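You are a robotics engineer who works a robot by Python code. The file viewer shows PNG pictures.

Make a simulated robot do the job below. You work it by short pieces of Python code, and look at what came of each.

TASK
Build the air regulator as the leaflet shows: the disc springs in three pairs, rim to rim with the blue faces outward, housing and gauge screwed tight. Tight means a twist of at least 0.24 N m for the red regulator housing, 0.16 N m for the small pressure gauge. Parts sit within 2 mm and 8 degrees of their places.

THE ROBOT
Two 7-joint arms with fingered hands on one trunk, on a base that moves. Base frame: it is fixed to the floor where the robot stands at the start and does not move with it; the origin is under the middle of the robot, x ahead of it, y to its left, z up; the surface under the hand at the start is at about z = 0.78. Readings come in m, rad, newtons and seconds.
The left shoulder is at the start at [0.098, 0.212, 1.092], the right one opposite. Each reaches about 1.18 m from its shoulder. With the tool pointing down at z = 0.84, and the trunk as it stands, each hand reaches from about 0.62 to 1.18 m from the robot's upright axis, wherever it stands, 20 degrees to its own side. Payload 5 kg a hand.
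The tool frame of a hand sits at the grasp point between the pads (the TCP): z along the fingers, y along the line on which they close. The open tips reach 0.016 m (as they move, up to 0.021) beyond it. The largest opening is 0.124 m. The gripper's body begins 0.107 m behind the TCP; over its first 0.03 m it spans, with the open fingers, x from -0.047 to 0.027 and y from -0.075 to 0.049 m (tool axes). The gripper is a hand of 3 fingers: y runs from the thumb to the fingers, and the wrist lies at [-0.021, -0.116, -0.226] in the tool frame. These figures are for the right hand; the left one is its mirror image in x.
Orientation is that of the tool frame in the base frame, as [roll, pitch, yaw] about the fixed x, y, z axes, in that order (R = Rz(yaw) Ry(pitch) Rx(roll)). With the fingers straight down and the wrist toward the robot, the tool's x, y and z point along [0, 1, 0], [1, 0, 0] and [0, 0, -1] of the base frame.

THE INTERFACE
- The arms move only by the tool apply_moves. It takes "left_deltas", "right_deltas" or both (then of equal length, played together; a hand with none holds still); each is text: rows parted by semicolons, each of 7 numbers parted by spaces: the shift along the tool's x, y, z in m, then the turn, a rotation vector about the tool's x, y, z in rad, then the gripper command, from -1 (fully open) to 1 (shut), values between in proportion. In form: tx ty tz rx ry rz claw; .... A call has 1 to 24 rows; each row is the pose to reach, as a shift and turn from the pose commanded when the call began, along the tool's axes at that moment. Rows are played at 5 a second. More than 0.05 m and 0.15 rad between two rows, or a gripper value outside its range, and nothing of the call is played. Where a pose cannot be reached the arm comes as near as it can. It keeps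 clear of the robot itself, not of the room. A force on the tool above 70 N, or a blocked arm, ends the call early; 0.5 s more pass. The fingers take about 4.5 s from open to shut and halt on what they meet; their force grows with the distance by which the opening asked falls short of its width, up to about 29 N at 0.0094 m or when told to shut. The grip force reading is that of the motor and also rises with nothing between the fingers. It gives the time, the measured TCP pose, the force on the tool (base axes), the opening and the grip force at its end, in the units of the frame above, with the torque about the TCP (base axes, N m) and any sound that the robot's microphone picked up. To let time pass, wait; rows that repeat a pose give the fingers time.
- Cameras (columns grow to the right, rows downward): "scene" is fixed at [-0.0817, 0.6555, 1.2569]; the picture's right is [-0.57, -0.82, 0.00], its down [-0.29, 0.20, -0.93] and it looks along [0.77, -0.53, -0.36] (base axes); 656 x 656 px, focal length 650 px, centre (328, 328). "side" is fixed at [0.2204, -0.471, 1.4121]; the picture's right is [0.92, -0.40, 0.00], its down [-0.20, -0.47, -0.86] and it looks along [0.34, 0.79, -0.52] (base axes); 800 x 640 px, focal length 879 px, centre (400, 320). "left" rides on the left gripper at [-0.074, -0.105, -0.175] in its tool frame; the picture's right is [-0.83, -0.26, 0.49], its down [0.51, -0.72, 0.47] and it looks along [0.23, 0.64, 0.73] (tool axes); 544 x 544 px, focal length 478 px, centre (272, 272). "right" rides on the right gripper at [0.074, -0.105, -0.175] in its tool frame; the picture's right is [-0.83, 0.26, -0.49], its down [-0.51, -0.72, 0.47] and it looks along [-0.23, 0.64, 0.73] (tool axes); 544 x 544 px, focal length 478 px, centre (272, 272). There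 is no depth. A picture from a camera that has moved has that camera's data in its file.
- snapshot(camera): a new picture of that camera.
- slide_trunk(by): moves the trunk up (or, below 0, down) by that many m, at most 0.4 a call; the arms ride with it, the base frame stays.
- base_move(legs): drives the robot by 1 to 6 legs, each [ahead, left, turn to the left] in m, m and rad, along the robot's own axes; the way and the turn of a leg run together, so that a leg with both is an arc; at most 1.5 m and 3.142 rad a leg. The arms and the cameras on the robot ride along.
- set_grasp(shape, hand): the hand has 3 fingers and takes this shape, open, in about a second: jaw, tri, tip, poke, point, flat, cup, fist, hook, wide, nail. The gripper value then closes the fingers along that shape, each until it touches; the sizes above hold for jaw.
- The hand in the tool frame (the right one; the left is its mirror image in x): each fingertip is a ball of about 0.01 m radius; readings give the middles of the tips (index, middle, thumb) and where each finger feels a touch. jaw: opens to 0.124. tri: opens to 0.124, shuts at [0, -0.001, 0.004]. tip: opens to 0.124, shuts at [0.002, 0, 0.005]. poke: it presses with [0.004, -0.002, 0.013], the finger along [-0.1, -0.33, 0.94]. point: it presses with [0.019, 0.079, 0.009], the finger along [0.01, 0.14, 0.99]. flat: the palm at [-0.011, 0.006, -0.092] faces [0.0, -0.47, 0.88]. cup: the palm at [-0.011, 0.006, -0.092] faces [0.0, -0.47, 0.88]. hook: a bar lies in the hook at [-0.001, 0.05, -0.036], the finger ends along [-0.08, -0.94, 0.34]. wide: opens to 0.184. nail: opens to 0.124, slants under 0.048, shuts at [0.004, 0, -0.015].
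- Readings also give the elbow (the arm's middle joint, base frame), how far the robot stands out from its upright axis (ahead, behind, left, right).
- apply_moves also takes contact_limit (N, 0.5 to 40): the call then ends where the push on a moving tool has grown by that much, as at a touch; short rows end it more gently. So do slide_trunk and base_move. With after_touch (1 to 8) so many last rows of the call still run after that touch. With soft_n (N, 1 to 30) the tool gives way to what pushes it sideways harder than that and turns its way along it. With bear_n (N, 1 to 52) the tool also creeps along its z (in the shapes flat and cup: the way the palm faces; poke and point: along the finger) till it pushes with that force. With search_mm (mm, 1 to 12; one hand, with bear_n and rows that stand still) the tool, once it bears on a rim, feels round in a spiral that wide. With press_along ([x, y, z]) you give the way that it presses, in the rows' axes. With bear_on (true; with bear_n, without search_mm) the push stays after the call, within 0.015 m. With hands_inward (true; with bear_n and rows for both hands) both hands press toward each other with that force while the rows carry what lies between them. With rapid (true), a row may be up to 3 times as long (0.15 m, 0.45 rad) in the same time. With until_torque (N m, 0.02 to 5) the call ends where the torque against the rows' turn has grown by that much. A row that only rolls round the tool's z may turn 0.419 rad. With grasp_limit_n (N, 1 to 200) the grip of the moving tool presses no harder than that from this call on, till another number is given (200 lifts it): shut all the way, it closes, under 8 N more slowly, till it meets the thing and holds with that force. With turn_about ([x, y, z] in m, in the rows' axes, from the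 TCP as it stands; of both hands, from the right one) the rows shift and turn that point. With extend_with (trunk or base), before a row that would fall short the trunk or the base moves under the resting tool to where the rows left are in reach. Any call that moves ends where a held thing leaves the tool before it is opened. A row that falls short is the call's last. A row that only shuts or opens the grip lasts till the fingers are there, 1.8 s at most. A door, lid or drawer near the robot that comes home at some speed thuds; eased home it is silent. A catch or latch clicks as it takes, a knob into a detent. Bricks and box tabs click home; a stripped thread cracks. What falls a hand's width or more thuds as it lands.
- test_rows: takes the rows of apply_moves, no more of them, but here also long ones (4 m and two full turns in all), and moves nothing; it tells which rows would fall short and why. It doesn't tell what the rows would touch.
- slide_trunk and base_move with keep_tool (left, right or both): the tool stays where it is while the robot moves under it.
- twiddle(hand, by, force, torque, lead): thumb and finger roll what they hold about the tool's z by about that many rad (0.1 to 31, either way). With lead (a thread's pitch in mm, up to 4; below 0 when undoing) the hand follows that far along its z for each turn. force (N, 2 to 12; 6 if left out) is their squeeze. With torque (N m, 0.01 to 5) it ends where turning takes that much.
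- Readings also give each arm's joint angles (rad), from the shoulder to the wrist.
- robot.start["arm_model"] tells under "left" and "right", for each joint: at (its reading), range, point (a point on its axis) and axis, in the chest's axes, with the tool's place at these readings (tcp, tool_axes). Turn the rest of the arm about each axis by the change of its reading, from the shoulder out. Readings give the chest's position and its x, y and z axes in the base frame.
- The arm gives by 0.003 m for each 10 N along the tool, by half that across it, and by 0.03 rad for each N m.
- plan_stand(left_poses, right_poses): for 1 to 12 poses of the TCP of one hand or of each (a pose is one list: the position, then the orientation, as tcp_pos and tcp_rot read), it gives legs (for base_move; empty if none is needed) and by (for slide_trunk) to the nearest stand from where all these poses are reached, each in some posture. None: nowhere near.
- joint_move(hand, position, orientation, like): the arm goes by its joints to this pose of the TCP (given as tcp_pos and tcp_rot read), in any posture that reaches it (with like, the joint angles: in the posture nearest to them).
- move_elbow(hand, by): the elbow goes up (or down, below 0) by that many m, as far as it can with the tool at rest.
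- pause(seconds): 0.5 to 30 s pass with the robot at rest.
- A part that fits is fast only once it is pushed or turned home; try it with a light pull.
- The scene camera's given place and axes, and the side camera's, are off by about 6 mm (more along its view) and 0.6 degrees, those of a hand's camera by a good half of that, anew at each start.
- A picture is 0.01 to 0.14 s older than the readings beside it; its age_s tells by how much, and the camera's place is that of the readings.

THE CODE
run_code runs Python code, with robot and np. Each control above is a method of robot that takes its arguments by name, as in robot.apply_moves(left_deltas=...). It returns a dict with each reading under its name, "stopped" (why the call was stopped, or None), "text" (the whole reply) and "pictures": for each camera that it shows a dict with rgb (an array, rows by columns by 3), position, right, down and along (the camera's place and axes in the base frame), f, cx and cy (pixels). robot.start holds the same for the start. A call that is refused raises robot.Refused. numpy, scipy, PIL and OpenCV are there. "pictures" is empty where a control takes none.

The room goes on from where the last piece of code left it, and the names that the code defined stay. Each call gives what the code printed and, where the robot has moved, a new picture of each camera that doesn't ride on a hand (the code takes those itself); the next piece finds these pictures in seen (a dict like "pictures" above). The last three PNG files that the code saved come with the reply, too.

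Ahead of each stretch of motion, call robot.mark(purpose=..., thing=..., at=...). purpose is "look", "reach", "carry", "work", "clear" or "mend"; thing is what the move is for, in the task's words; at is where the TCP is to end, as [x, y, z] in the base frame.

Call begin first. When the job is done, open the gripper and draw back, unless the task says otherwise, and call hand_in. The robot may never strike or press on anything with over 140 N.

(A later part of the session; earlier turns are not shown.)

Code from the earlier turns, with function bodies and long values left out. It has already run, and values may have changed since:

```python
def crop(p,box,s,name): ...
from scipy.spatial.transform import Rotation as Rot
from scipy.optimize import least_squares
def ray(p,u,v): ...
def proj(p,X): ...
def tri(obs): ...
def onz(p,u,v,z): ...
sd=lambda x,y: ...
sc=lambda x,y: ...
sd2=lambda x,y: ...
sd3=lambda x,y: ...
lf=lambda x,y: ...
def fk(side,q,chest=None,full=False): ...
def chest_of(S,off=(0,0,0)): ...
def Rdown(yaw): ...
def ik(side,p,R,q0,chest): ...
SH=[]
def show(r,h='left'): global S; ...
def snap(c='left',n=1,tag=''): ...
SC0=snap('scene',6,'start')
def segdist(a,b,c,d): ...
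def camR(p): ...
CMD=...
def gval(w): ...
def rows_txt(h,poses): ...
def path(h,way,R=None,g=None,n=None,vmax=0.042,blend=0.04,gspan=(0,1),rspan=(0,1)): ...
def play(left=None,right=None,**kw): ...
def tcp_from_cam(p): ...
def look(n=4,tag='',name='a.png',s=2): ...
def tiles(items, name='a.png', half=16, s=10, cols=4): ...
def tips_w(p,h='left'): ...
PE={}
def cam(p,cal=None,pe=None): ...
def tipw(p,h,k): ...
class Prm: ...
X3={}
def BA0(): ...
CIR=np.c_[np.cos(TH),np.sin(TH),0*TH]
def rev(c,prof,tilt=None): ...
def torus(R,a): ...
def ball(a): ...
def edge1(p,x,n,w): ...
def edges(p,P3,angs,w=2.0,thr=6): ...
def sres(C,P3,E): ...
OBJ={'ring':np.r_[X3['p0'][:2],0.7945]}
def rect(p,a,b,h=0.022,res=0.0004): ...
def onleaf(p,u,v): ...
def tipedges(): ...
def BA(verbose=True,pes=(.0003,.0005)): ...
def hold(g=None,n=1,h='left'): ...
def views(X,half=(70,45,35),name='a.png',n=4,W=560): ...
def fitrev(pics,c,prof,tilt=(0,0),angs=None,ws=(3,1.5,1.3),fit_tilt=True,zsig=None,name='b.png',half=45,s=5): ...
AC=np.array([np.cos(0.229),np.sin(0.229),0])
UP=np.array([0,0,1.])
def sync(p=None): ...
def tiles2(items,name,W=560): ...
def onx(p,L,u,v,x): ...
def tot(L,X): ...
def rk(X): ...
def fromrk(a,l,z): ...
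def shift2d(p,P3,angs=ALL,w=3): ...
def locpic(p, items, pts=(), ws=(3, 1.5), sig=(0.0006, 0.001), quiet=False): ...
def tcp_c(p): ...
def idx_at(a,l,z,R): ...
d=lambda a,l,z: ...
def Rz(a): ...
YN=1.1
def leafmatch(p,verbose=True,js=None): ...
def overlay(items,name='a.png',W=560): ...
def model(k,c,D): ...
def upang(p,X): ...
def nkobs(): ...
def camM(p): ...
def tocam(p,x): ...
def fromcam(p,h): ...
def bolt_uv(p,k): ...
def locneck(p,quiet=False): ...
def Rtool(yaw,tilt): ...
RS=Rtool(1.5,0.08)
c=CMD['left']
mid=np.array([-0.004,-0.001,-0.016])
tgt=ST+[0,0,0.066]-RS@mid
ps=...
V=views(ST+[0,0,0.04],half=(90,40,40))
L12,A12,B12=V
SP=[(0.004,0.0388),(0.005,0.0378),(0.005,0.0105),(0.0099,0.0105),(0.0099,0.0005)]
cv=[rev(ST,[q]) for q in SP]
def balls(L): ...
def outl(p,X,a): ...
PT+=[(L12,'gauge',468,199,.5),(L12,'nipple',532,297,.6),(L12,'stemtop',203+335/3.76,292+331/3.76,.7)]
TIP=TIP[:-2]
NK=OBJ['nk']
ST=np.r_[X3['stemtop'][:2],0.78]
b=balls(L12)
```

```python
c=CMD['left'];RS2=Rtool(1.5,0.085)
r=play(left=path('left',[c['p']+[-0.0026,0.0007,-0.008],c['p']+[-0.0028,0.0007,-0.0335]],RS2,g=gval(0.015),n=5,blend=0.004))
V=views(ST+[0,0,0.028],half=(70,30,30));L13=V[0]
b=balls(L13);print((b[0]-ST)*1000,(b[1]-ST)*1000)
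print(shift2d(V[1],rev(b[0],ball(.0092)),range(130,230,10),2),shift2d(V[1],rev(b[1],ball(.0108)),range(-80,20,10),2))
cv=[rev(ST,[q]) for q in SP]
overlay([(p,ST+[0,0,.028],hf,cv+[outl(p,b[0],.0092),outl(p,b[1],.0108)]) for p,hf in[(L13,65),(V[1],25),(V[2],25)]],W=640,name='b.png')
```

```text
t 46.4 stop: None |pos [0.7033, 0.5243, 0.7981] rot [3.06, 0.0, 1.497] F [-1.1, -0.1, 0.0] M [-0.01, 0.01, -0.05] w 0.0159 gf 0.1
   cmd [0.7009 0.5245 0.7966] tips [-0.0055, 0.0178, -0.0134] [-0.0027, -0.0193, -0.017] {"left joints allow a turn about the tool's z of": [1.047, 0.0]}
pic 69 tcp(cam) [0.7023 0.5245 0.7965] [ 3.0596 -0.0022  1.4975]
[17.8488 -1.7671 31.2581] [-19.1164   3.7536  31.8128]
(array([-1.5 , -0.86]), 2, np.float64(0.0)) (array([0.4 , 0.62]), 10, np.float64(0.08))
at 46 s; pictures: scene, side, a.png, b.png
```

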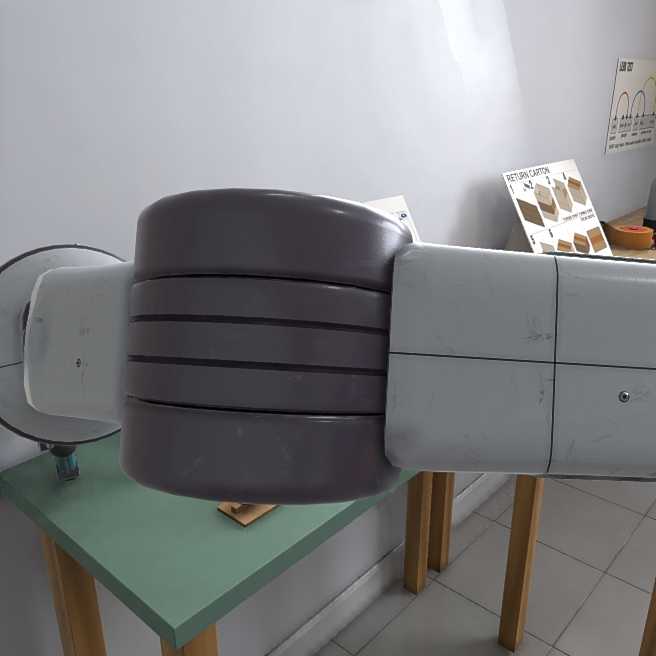

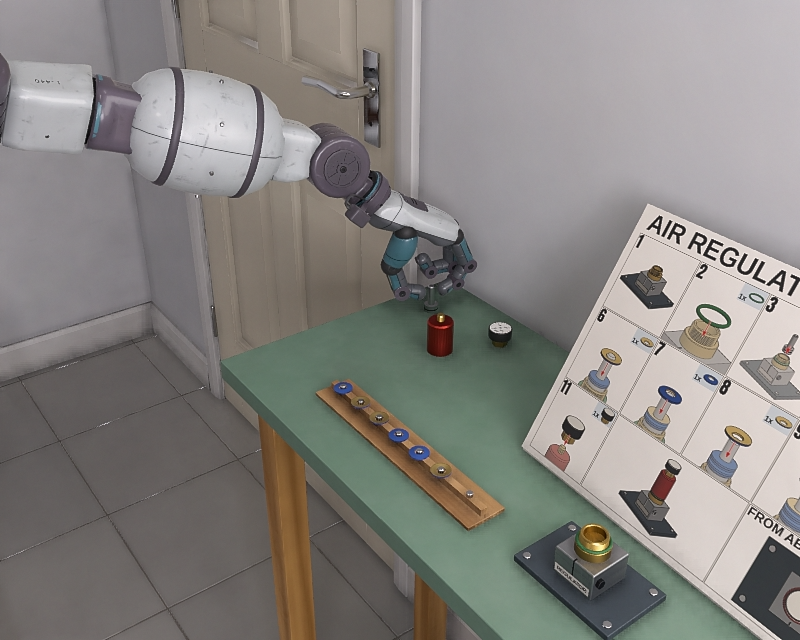

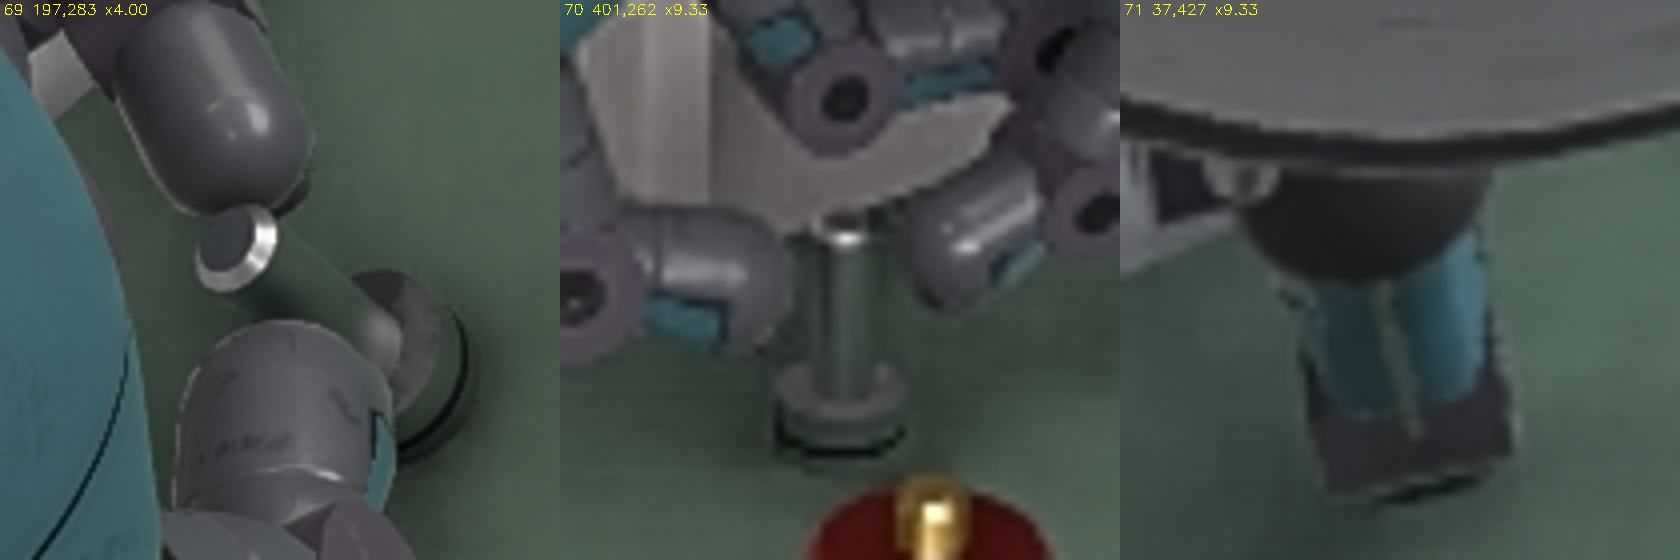

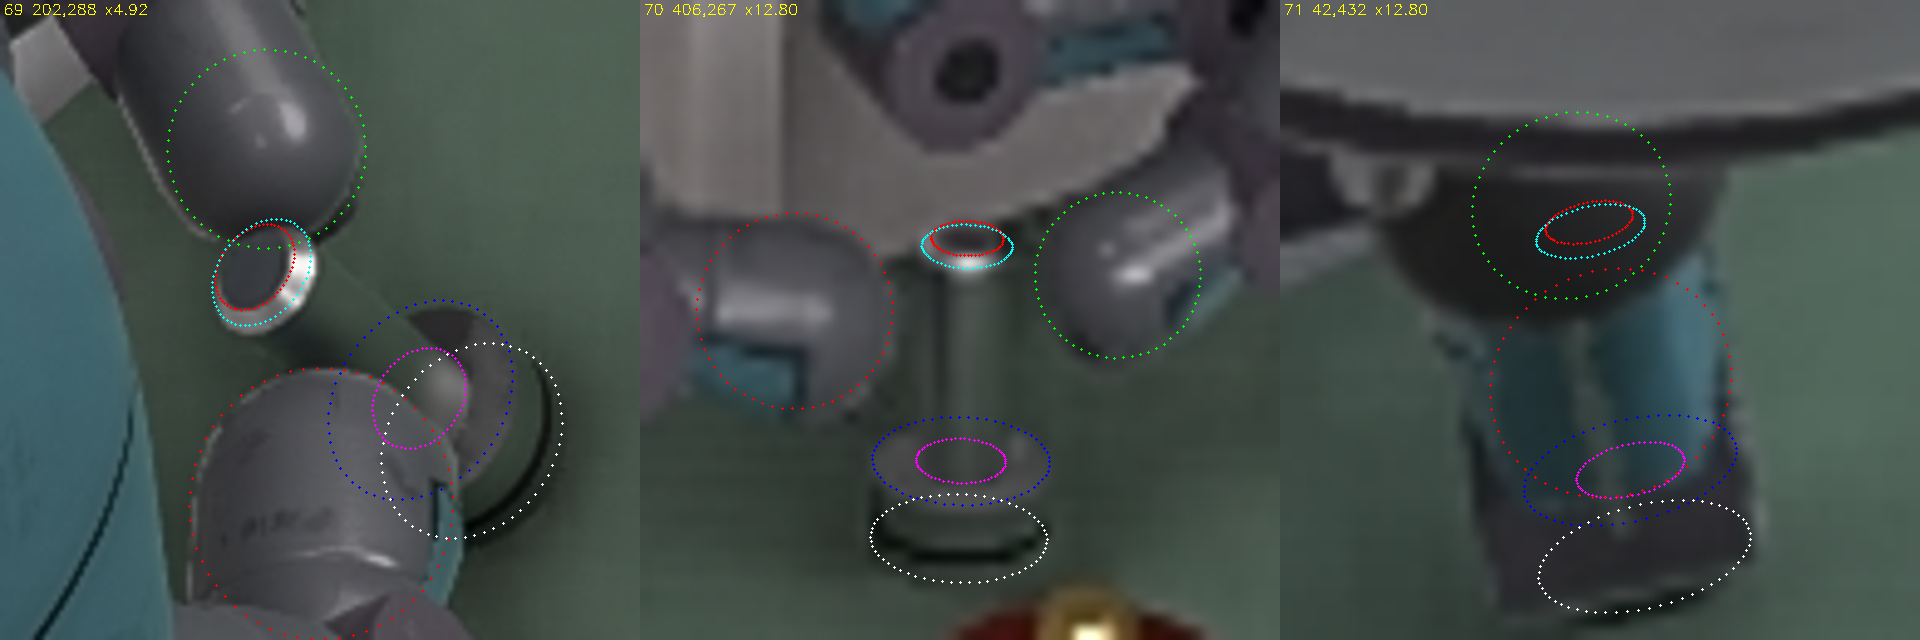

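```python
c=CMD['left'];p=c['p']+[0,-0.0009,-0.0003]
r=play(left=[(p,c['R'],c['g']),(p,c['R'],1.0)],grasp_limit_n=4)
Vp=views(ST+[0,0,0.028],half=(70,30,30),name='b.png',n=2)
if r.get('left_touch') and r['left_touch'][0] and r['left_touch'][2]:
    robot.mark(purpose='carry',thing='valve stem',at=[0.625,0.007,0.845])
    r=play(left=path('left',[p+[0,0,0.012]],n=4))
    V=views(ST+[0,0,0.04],half=(70,30,30))
```

```text
t 47.8 stop: None |pos [0.7027, 0.5216, 0.7978] rot [3.06, 0.002, 1.499] F [0.5, -0.5, -0.5] M [0.0, -0.01, 0.0] w 0.006 gf 4.2
   cmd [0.7009 0.5236 0.7963] tips [-0.0056, 0.0123, -0.0143] [-0.002, -0.0144, -0.0174] {'left_touch': [[-0.0037, 0.004, -0.0147], None, [-0.0028, -0.0051, -0.0159]], "left joints allow a turn about the tool's z of": [1.047, 0.0]}
pic 72 tcp(cam) [0.7021 0.5227 0.7966] [3.0595 0.0003 1.4968]
t 49.0 stop: None |pos [0.7023, 0.5211, 0.8097] rot [3.06, 0.002, 1.499] F [-0.5, -0.4, -1.3] M [-0.04, 0.02, 0.02] w 0.0061 gf 3.4
   cmd [0.7009 0.5236 0.8083] tips [-0.0056, 0.0123, -0.0143] [-0.0026, -0.0147, -0.0176] {'left_touch': [[-0.0042, 0.0043, -0.0145], None, [-0.0032, -0.0044, -0.0158]], "left joints allow a turn about the tool's z of": [1.047, 0.0]}
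pic 75 tcp(cam) [0.7023 0.5224 0.8074] [3.06   0.0008 1.4979]
at 49 s; pictures: scene, side, b.png, a.png
```

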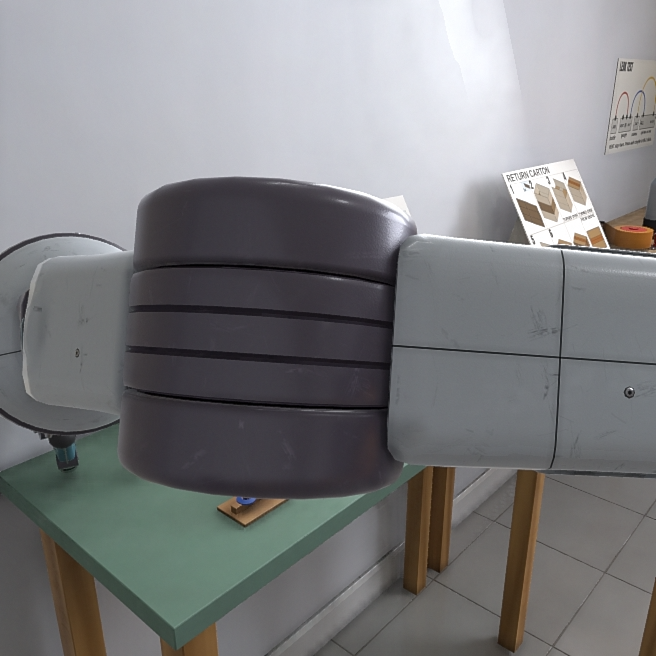

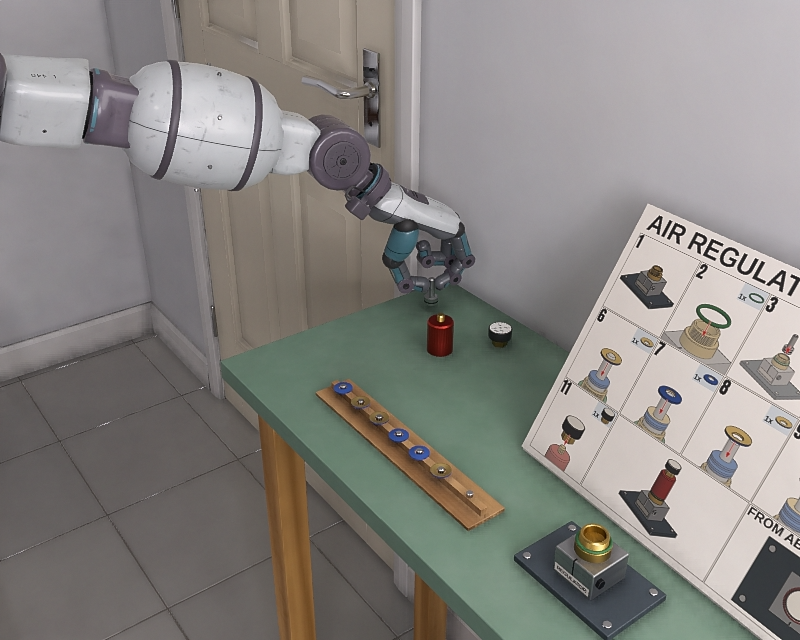

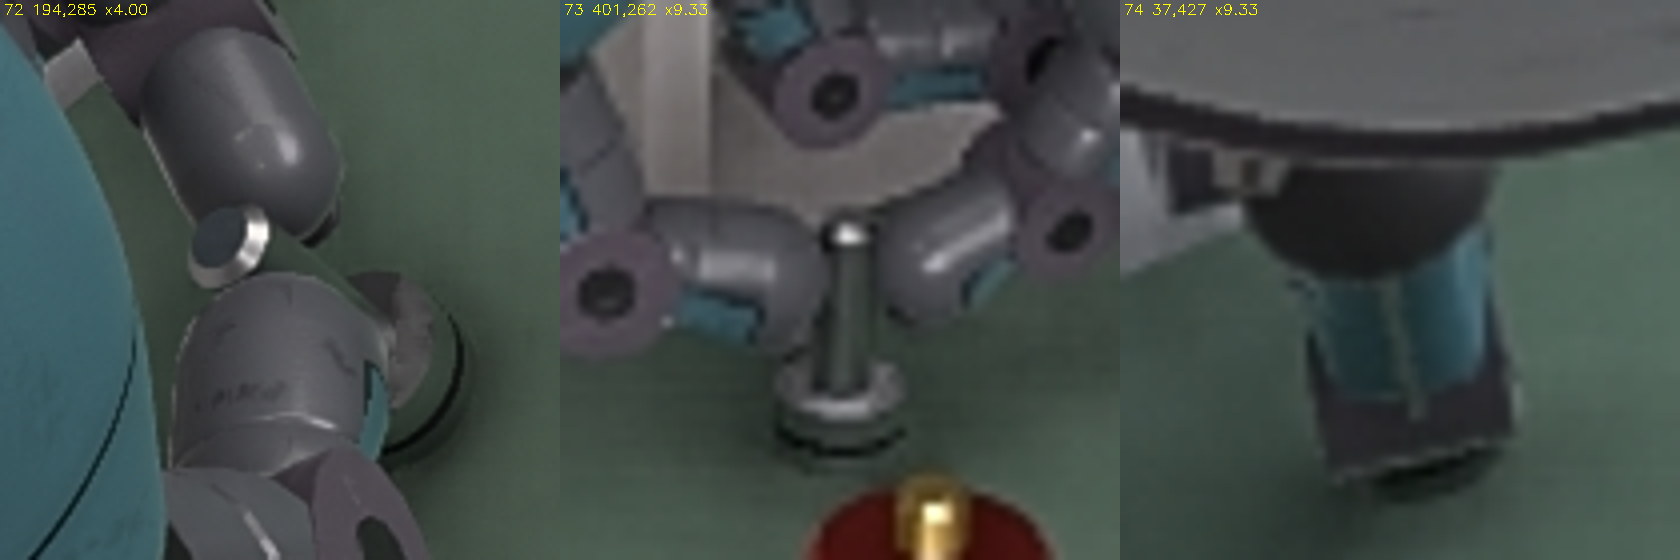

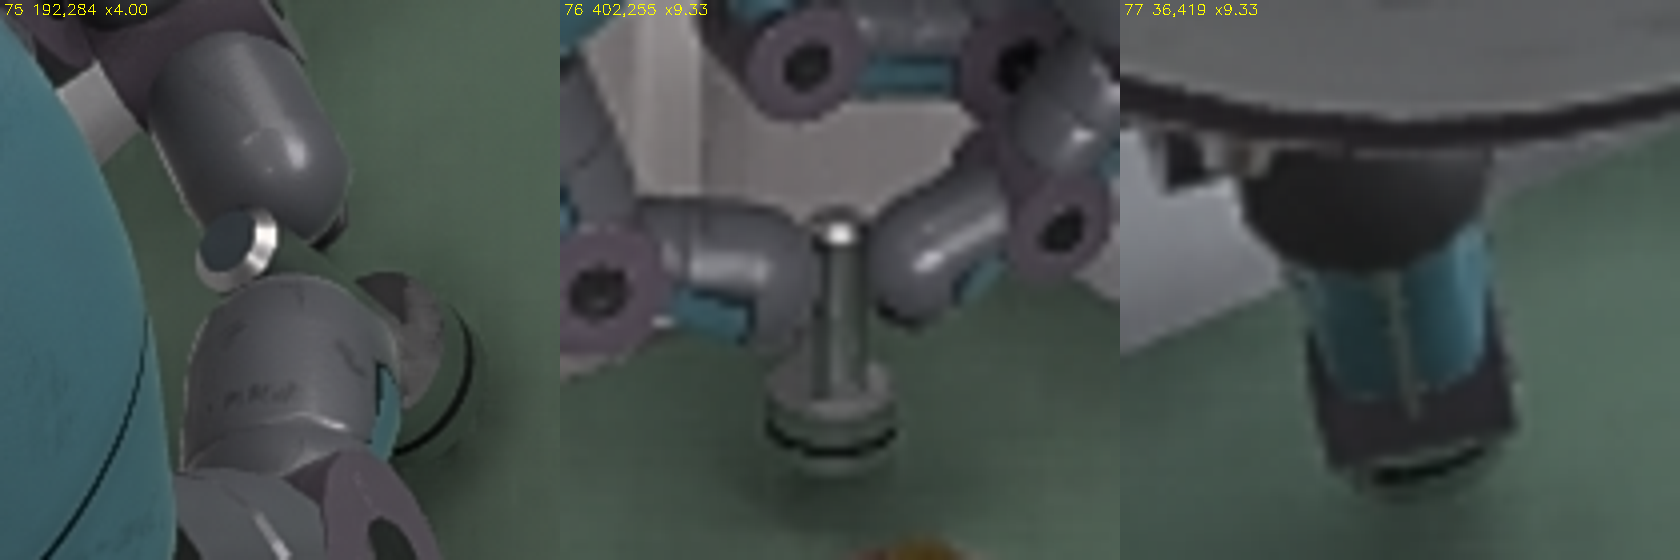

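```python
c=CMD['left'];HP=c['R'].T@(ST-p);RN=Rz(YN-1.5)@c['R'];Vlift=V
tgt=NK+[0.0004,0,0.008]-RN@HP
ps=path('left',[np.r_[c['p'][:2]-[0.01,0.0],0.89],[0.62,0.42,0.895],[0.585,0.19,0.895],tgt+[0,0.0,0.022],tgt],RN,n=24,blend=0.06,rspan=(0.15,0.9))
print(max(np.linalg.norm(a[0]-b[0]) for a,b in zip(ps,ps[1:])))
r=play(left=ps)
V=views(NK+[0,0,0.015],half=(80,38,28));print(locneck(V[0]))
```

```text
0.03887046736432796
t 54.0 stop: None |pos [0.627, 0.0046, 0.8642] rot [3.054, 0.001, 1.095] F [-1.1, 0.2, -0.1] M [0.02, 0.01, 0.0] w 0.0061 gf 4.5
   cmd [0.6248 0.0068 0.863 ] tips [-0.0056, 0.0123, -0.0143] [-0.0026, -0.0147, -0.0176] {'left_touch': [[-0.0042, 0.0046, -0.0151], None, [-0.0021, -0.0051, -0.0163]], "left joints allow a turn about the tool's z of": [0.175, -1.222]}
pic 78 tcp(cam) [0.6278 0.0072 0.863 ] [ 3.0562 -0.0011  1.0958]
pose corr 78 [-2.232  -1.4778  0.338  -1.566   0.6951  0.2857] med 0.47
9
at 54 s; pictures: scene, side, a.png
```

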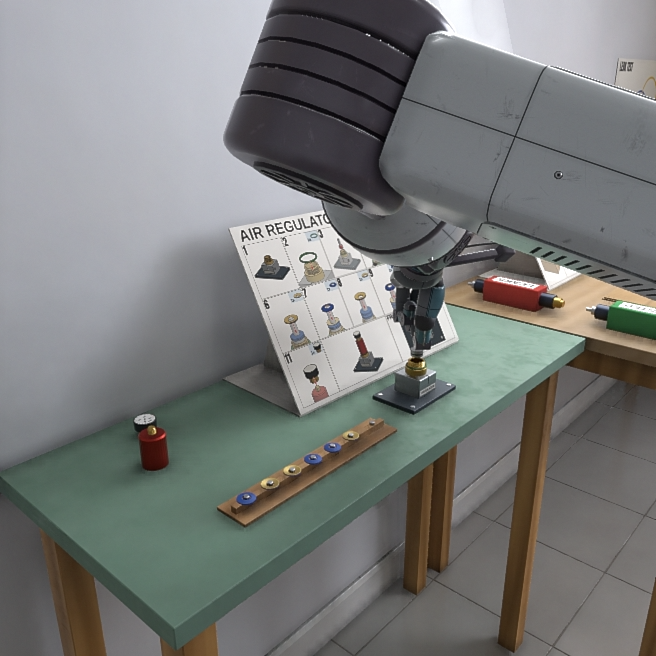

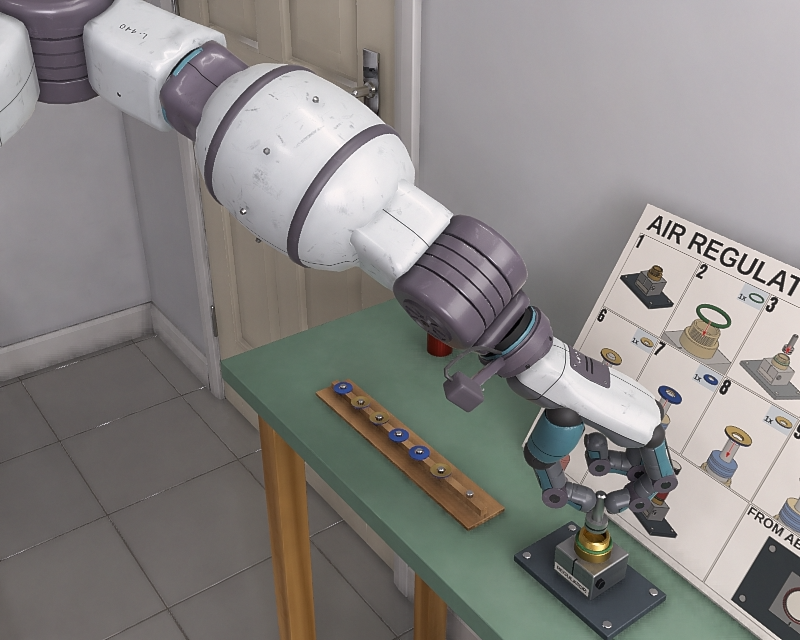

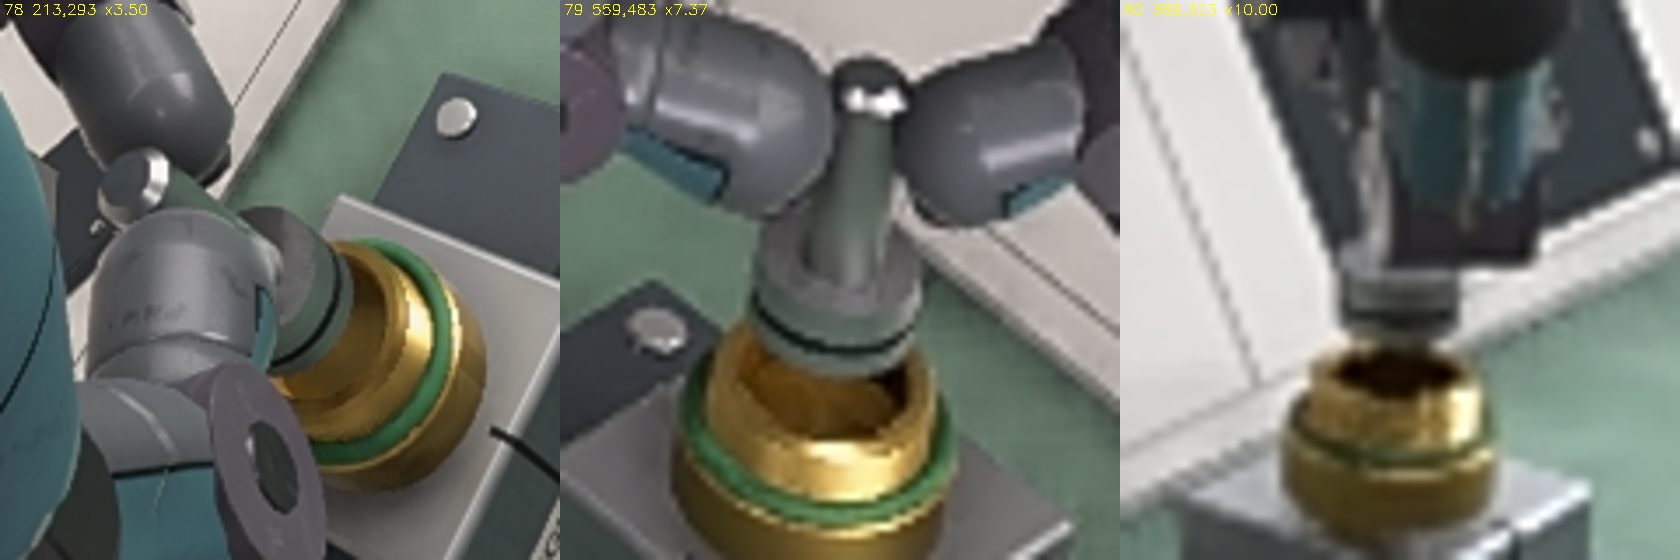

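```python
def fitmulti(parts,x,ws=(2.5,1.5,1.2),name='b.png',tsig=0.1,half=(80,38,28),zs=1):
    # parts: (pic,profile,angles)
    x=np.array(x,float);x0=x.copy()
    for w in ws:
        Es=[edges(p,rev(x[:3],pf,x[3:]),an,w=w if p['cam']=='left' else min(w,1.2)) for p,pf,an in parts]
        f=lambda x:np.concatenate([sres(cam(p),rev(x[:3],pf,x[3:]),E) for (p,pf,an),E in zip(parts,Es) if len(E)]+[(x[3:]-x0[3:])/tsig*0.3,[(x[2]-x0[2])/zs*0.3]])
        so=least_squares(f,x,x_scale=[.001]*3+[.05]*2,loss='soft_l1',f_scale=0.3);x=so.x
    print('fit',x[:3],'tilt deg',np.degrees(x[3:]),'n',[len(E) for E in Es],'med',np.median(np.abs(so.fun)).round(2))
    return x
HEAD=[(0.0101,0.0102),(0.0101,0.0015),(0.0090,0.0)];TOPC=[(0.0038,0.038),(0.0051,0.0366)]
u1=upang(V[1],NK);u2=upang(V[2],NK)
def stemparts(V): return [(V[0],HEAD,range(-100,70,8)),(V[0],TOPC,range(130,310,10)),(V[1],HEAD,u1+np.arange(70,295,10)),(V[1],TOPC,u1+np.arange(-60,61,15)),(V[2],HEAD,u2+np.array([80,85,88,92,95,100,110,250,260,265,268,272,275,280]))]
c=CMD['left'];x=fitmulti(stemparts(V),np.r_[NK+[0,0,0.008],0,0]);print((x[:3]-NK)*1000)
cv=[rev(x[:3],[q],x[3:]) for q in TOPC+HEAD]+[rev(NK,[(0.0126,0)]),rev(NK,[(0.011,0)])]
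overlay([(p,NK+[0,0,.02],hf,cv) for p,hf in zip(V,(65,34,22))],W=640)
```

```text
fit [0.6216 0.0033 0.8467] tilt deg [-0.7568  4.244 ] n [12, 18, 19, 5, 14] med 0.22
[-0.986   0.1954  7.9561]
at 54 s; pictures: a.png
```

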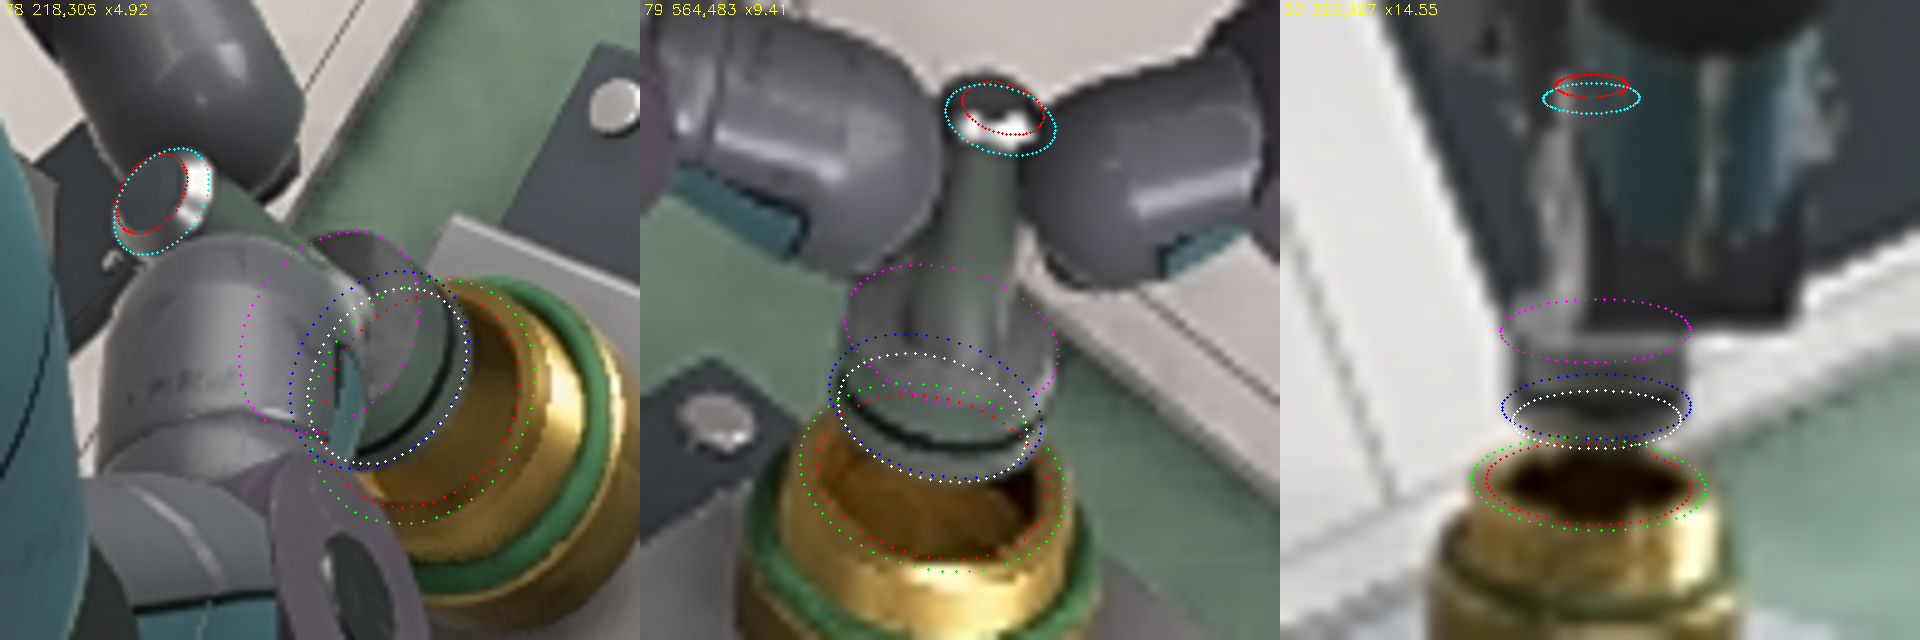

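```python
def align(x,target,k=1.0):
    c=CMD['left'];Q=Rot.from_rotvec([-k*x[3],-k*x[4],0]).as_matrix()
    return np.array(target)+Q@(c['p']-x[:3]),Q@c['R']
p,R=align(x,NK+[0,0,0.0012],0.85)
r=play(left=path('left',[p],R,n=4))
V=views(NK+[0,0,0.015],half=(80,38,28));print(locneck(V[0]))
x=fitmulti(stemparts(V),np.r_[NK+[0,0,0.0012],0,0.01]);print((x[:3]-NK)*1000)
cv=[rev(x[:3],[q],x[3:]) for q in TOPC+HEAD]+[rev(NK,[(0.0126,0)]),rev(NK,[(0.011,0)])]
locneck(SH[63])
overlay([(p,NK+[0,0,.015],hf,cv) for p,hf in zip(V,(65,34,22))]+[(SH[63],NK,40,[rev(NK,[q]) for q in[(0.0126,0),(0.011,0),(0.0103,-0.008)]])],W=560)
```

```text
t 55.3 stop: None |pos [0.6271, 0.0058, 0.8577] rot [3.005, -0.037, 1.093] F [-1.4, 0.0, -0.7] M [-0.02, 0.01, 0.03] w 0.0061 gf 4.3
   cmd [0.6247 0.0064 0.8565] tips [-0.0056, 0.0123, -0.0143] [-0.0026, -0.0147, -0.0176] {'left_touch': [[-0.0042, 0.0039, -0.0147], None, [-0.0033, -0.0045, -0.0168]], "left joints allow a turn about the tool's z of": [0.175, -1.222]}
pic 81 tcp(cam) [0.6269 0.0056 0.8574] [ 3.0062 -0.037   1.0962]
pose corr 81 [-0.4607  0.4786 -0.863   0.1971  1.2034 -3.3748] med 0.59
9
fit [0.6224 0.0034 0.8396] tilt deg [-0.2602  2.5434] n [22, 18, 22, 4, 7] med 0.19
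[-0.1312  0.3753  0.9156]
pose corr 63 [-0.5756  0.3673 -0.6202 -0.2893  0.8339 -3.0054] med 0.8
at 55 s; pictures: scene, side, a.png
```

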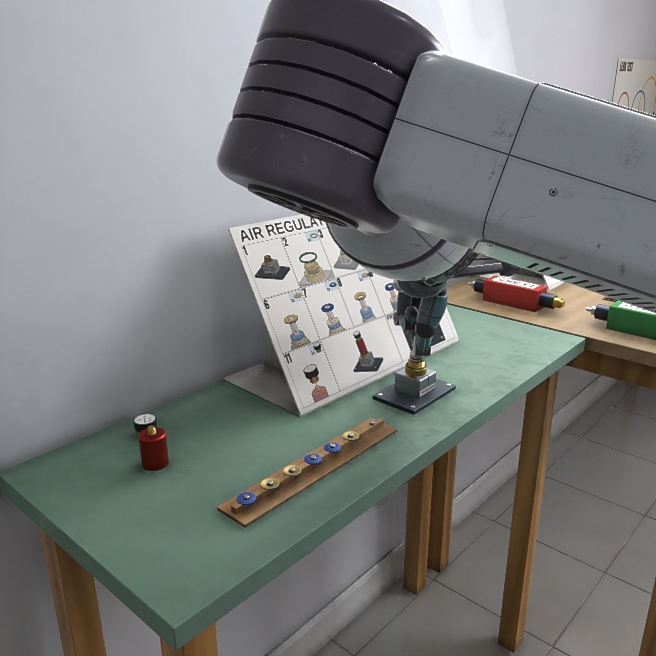

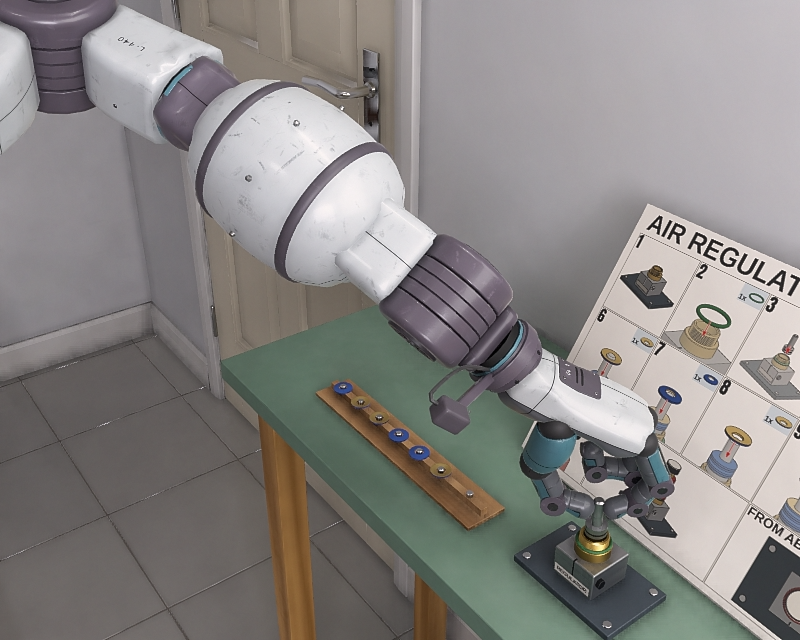

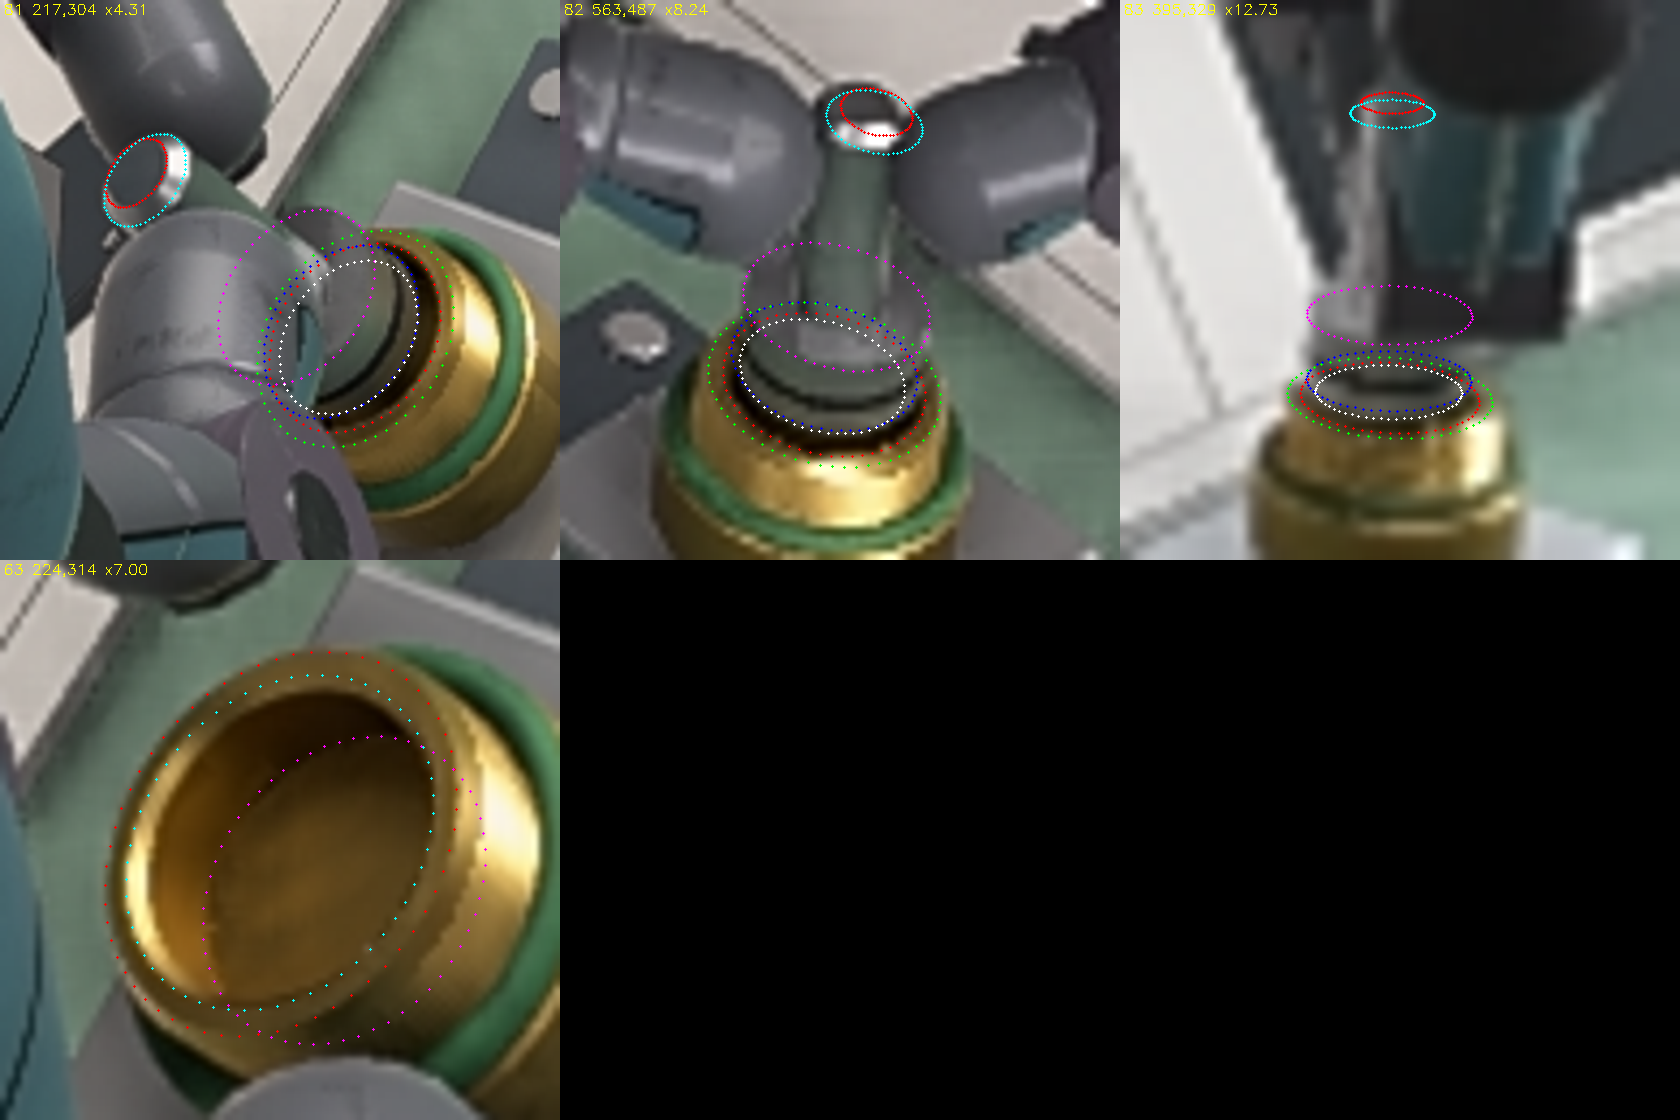

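```python
c=CMD['left'];p0=c['p'].copy();zb0=x[2];L81=V[0]
tgt=c['p']+[0.0,-0.0003,-0.0098]
robot.mark(purpose='carry',thing='valve stem',at=list(tgt))
ps=path('left',[tgt],n=6);r=play(left=ps+ps[-1:]*2,contact_limit=4)
V=views(NK+[0,0,0.01],half=(70,34,24));print(locneck(V[0]))
print('moved',(tcp_c(V[0])[0]-tcp_c(L81)[0])*1000)
```

```text
t 57.3 stop: None |pos [0.6257, 0.0031, 0.8476] rot [3.005, -0.037, 1.093] F [-0.7, -0.4, 0.2] M [0.02, -0.02, -0.03] w 0.0046 gf 3.0
   cmd [0.6247 0.0061 0.8467] tips [-0.0058, 0.0116, -0.014] [-0.0022, -0.0144, -0.0162] {'left_mean force': [-0.05, -0.25, -0.23], 'left_touch': [[-0.0027, 0.0038, -0.0151], None, [-0.0009, -0.006, -0.0153]], 'right_mean force': [0.11, -0.3, -0.12], "left joints allow a turn about the tool's z of": [0.175, -1.222]}
pic 84 tcp(cam) [0.6255 0.0055 0.8458] [ 3.0066 -0.037   1.096 ]
pose corr 84 [ 0.1207 -0.2311  0.6994 -0.3505  0.3986 -2.205 ] med 0.79
10
moved [-0.7626 -0.7122 -9.9765]
at 57 s; pictures: scene, side, a.png
```

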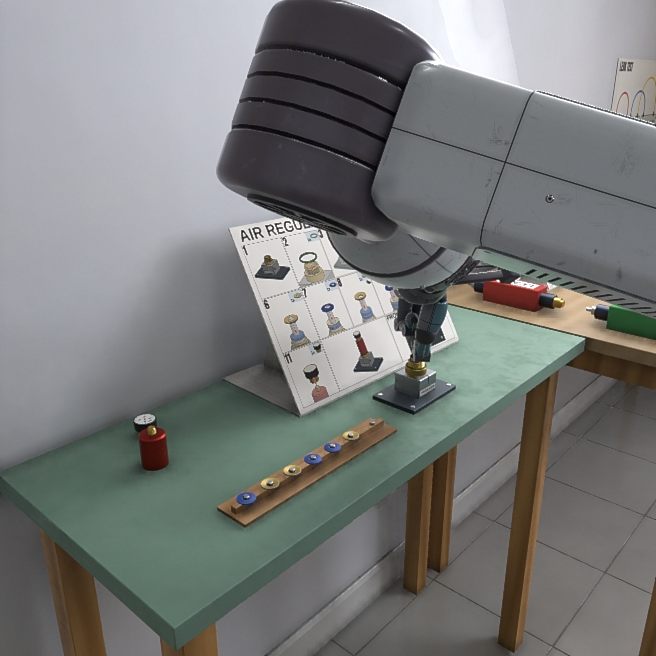

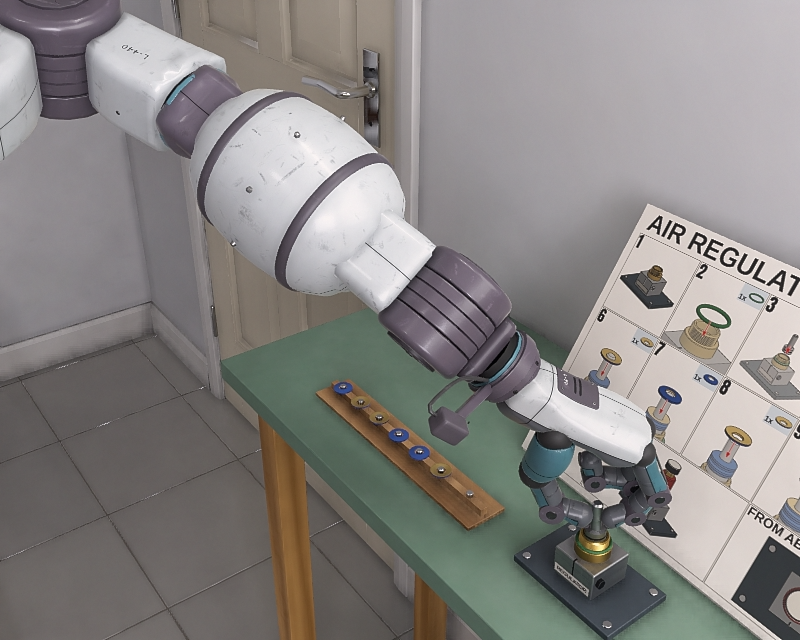

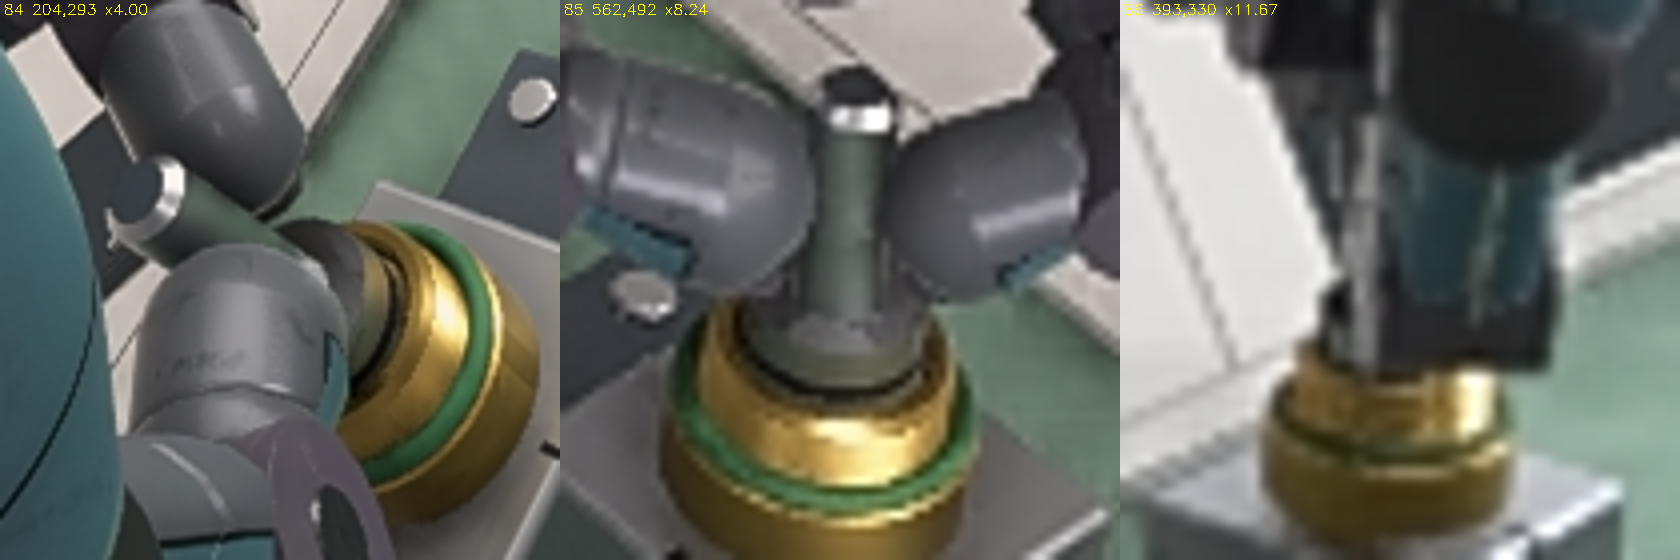

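```python
X,res=tri([(cam(V[0]),204+140/4,293+192/4),(cam(V[1]),562+(858-560)/8.24,492+87/8.24)]);print((X-NK)*1000,res)
b=balls(V[0]);print([(q-NK)*1000 for q in b])
xb=np.r_[NK[:2],X[2]-0.038];n=(X-xb)/0.038;x=np.r_[xb,-n[1],n[0]]
cv=[rev(x[:3],[q],x[3:]) for q in TOPC+HEAD[:1]]+[rev(NK,[(0.0126,0)])]
overlay([(p,NK+[0,0,.015],hf,cv) for p,hf in zip(V,(55,30,20))],W=640)
print(r['text'][:700])
```

```text
[-1.3301  1.2149 36.5732] [array([-0.9, -0.4]), array([-0.2,  0.4])]
[array([ 8.6229, -8.2646, 22.9092]), array([-12.8545,   6.9383,  21.7276])]
clock: 57.3
left_tcp_pos: [0.6257, 0.0031, 0.8476]
left_tcp_rot: [3.005, -0.037, 1.093]
left_ft_force: [-0.7, -0.4, 0.2]
left_mean force: [-0.05, -0.25, -0.23]
left_moment: [0.02, -0.02, -0.03]
left_gripper_width: 0.0046
left_gripper_force: 3.0
left_shape: nail
left_fingertips: [[-0.0058, 0.0116, -0.014], [0.0139, -0.0039, -0.0657], [-0.0022, -0.0144, -0.0162]]
left_touch: [[-0.0027, 0.0038, -0.0151], -, [-0.0009, -0.006, -0.0153]]
left_joint angles: [-0.529, 2.395, 0.949, 1.92, 1.005, -0.621, 1.051]
left_elbow: [0.2654, 0.4174, 1.2228]
right_tcp_pos: [0.4012, -0.5204, 0.9702]
right_tcp_rot: [3.14, -0.001, 1.455]
right_ft_force: [0.3, 0.0, -1.0]
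right_mean force: [0.11, -0.3, -0.12]
right_mo
at 57 s; pictures: a.png
```

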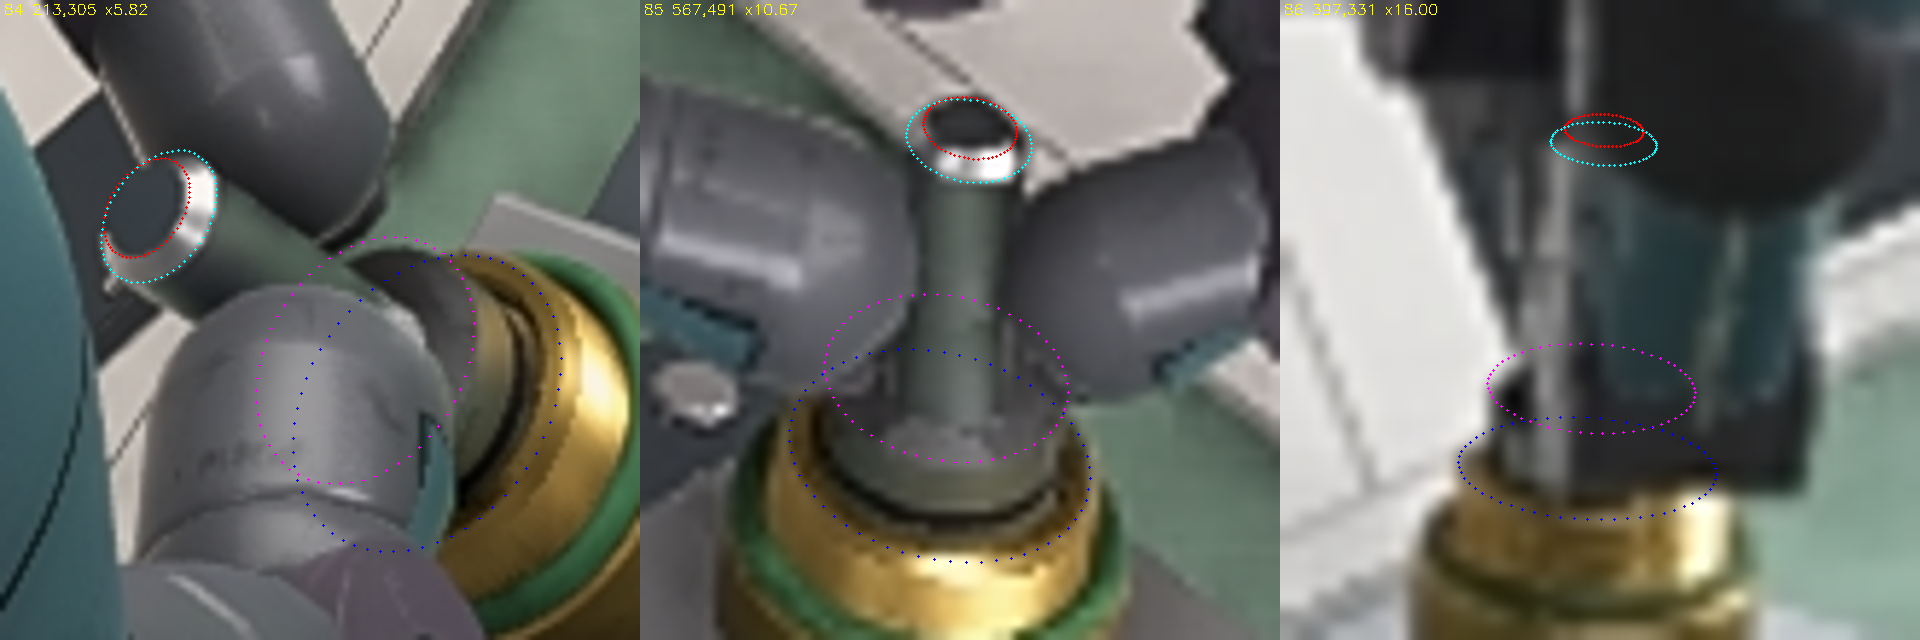

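```python
c=CMD['left'];midw=(b[0]+b[1])/2;midT=c['R'].T@(midw-c['p'])
R=Rtool(YN,0.055);ax=lambda z:NK+[-0.0006,0.0004,z]-R@midT
robot.mark(purpose='work',thing='valve stem',at=list(ax(0.0105)))
ps=path('left',[ax(0.0205)],R,n=3)+[(ax(z),R,1.0) for z in (0.0185,0.0165,0.0145,0.0125,0.0105,0.0105,0.0105)]
r=play(left=ps,contact_limit=12)
V=views(NK+[0,0,0.01],half=(70,34,24));print(locneck(V[0]))
b=balls(V[0]);print([(q-NK)*1000 for q in b])
```

```text
t 59.5 stop: None |pos [0.6262, 0.0046, 0.8377] rot [3.086, 0.001, 1.099] F [-1.3, -2.1, 4.5] M [0.04, -0.03, 0.01] w 0.0053 gf 3.9
   cmd [0.6249 0.0072 0.8346] tips [-0.0053, 0.0114, -0.0153] [-0.003, -0.0137, -0.0167] {'left_mean force': [-0.99, -2.24, 4.4], 'left_touch': [[-0.0059, 0.0044, -0.0121], None, [-0.0017, -0.0057, -0.0161]], 'right_mean force': [0.04, -0.15, 0.39], "left joints allow a turn about the tool's z of": [0.175, -1.222]}
pic 87 tcp(cam) [0.6266 0.0051 0.8379] [3.0851 0.0011 1.0972]
pose corr 87 [-0.3722  0.6026 -0.9173 -0.2421  2.1689 -1.846 ] med 0.77
10
[array([10.2381, -7.1852, 13.9159]), array([-11.0607,   6.3656,  13.9374])]
at 60 s; pictures: scene, side, a.png
```

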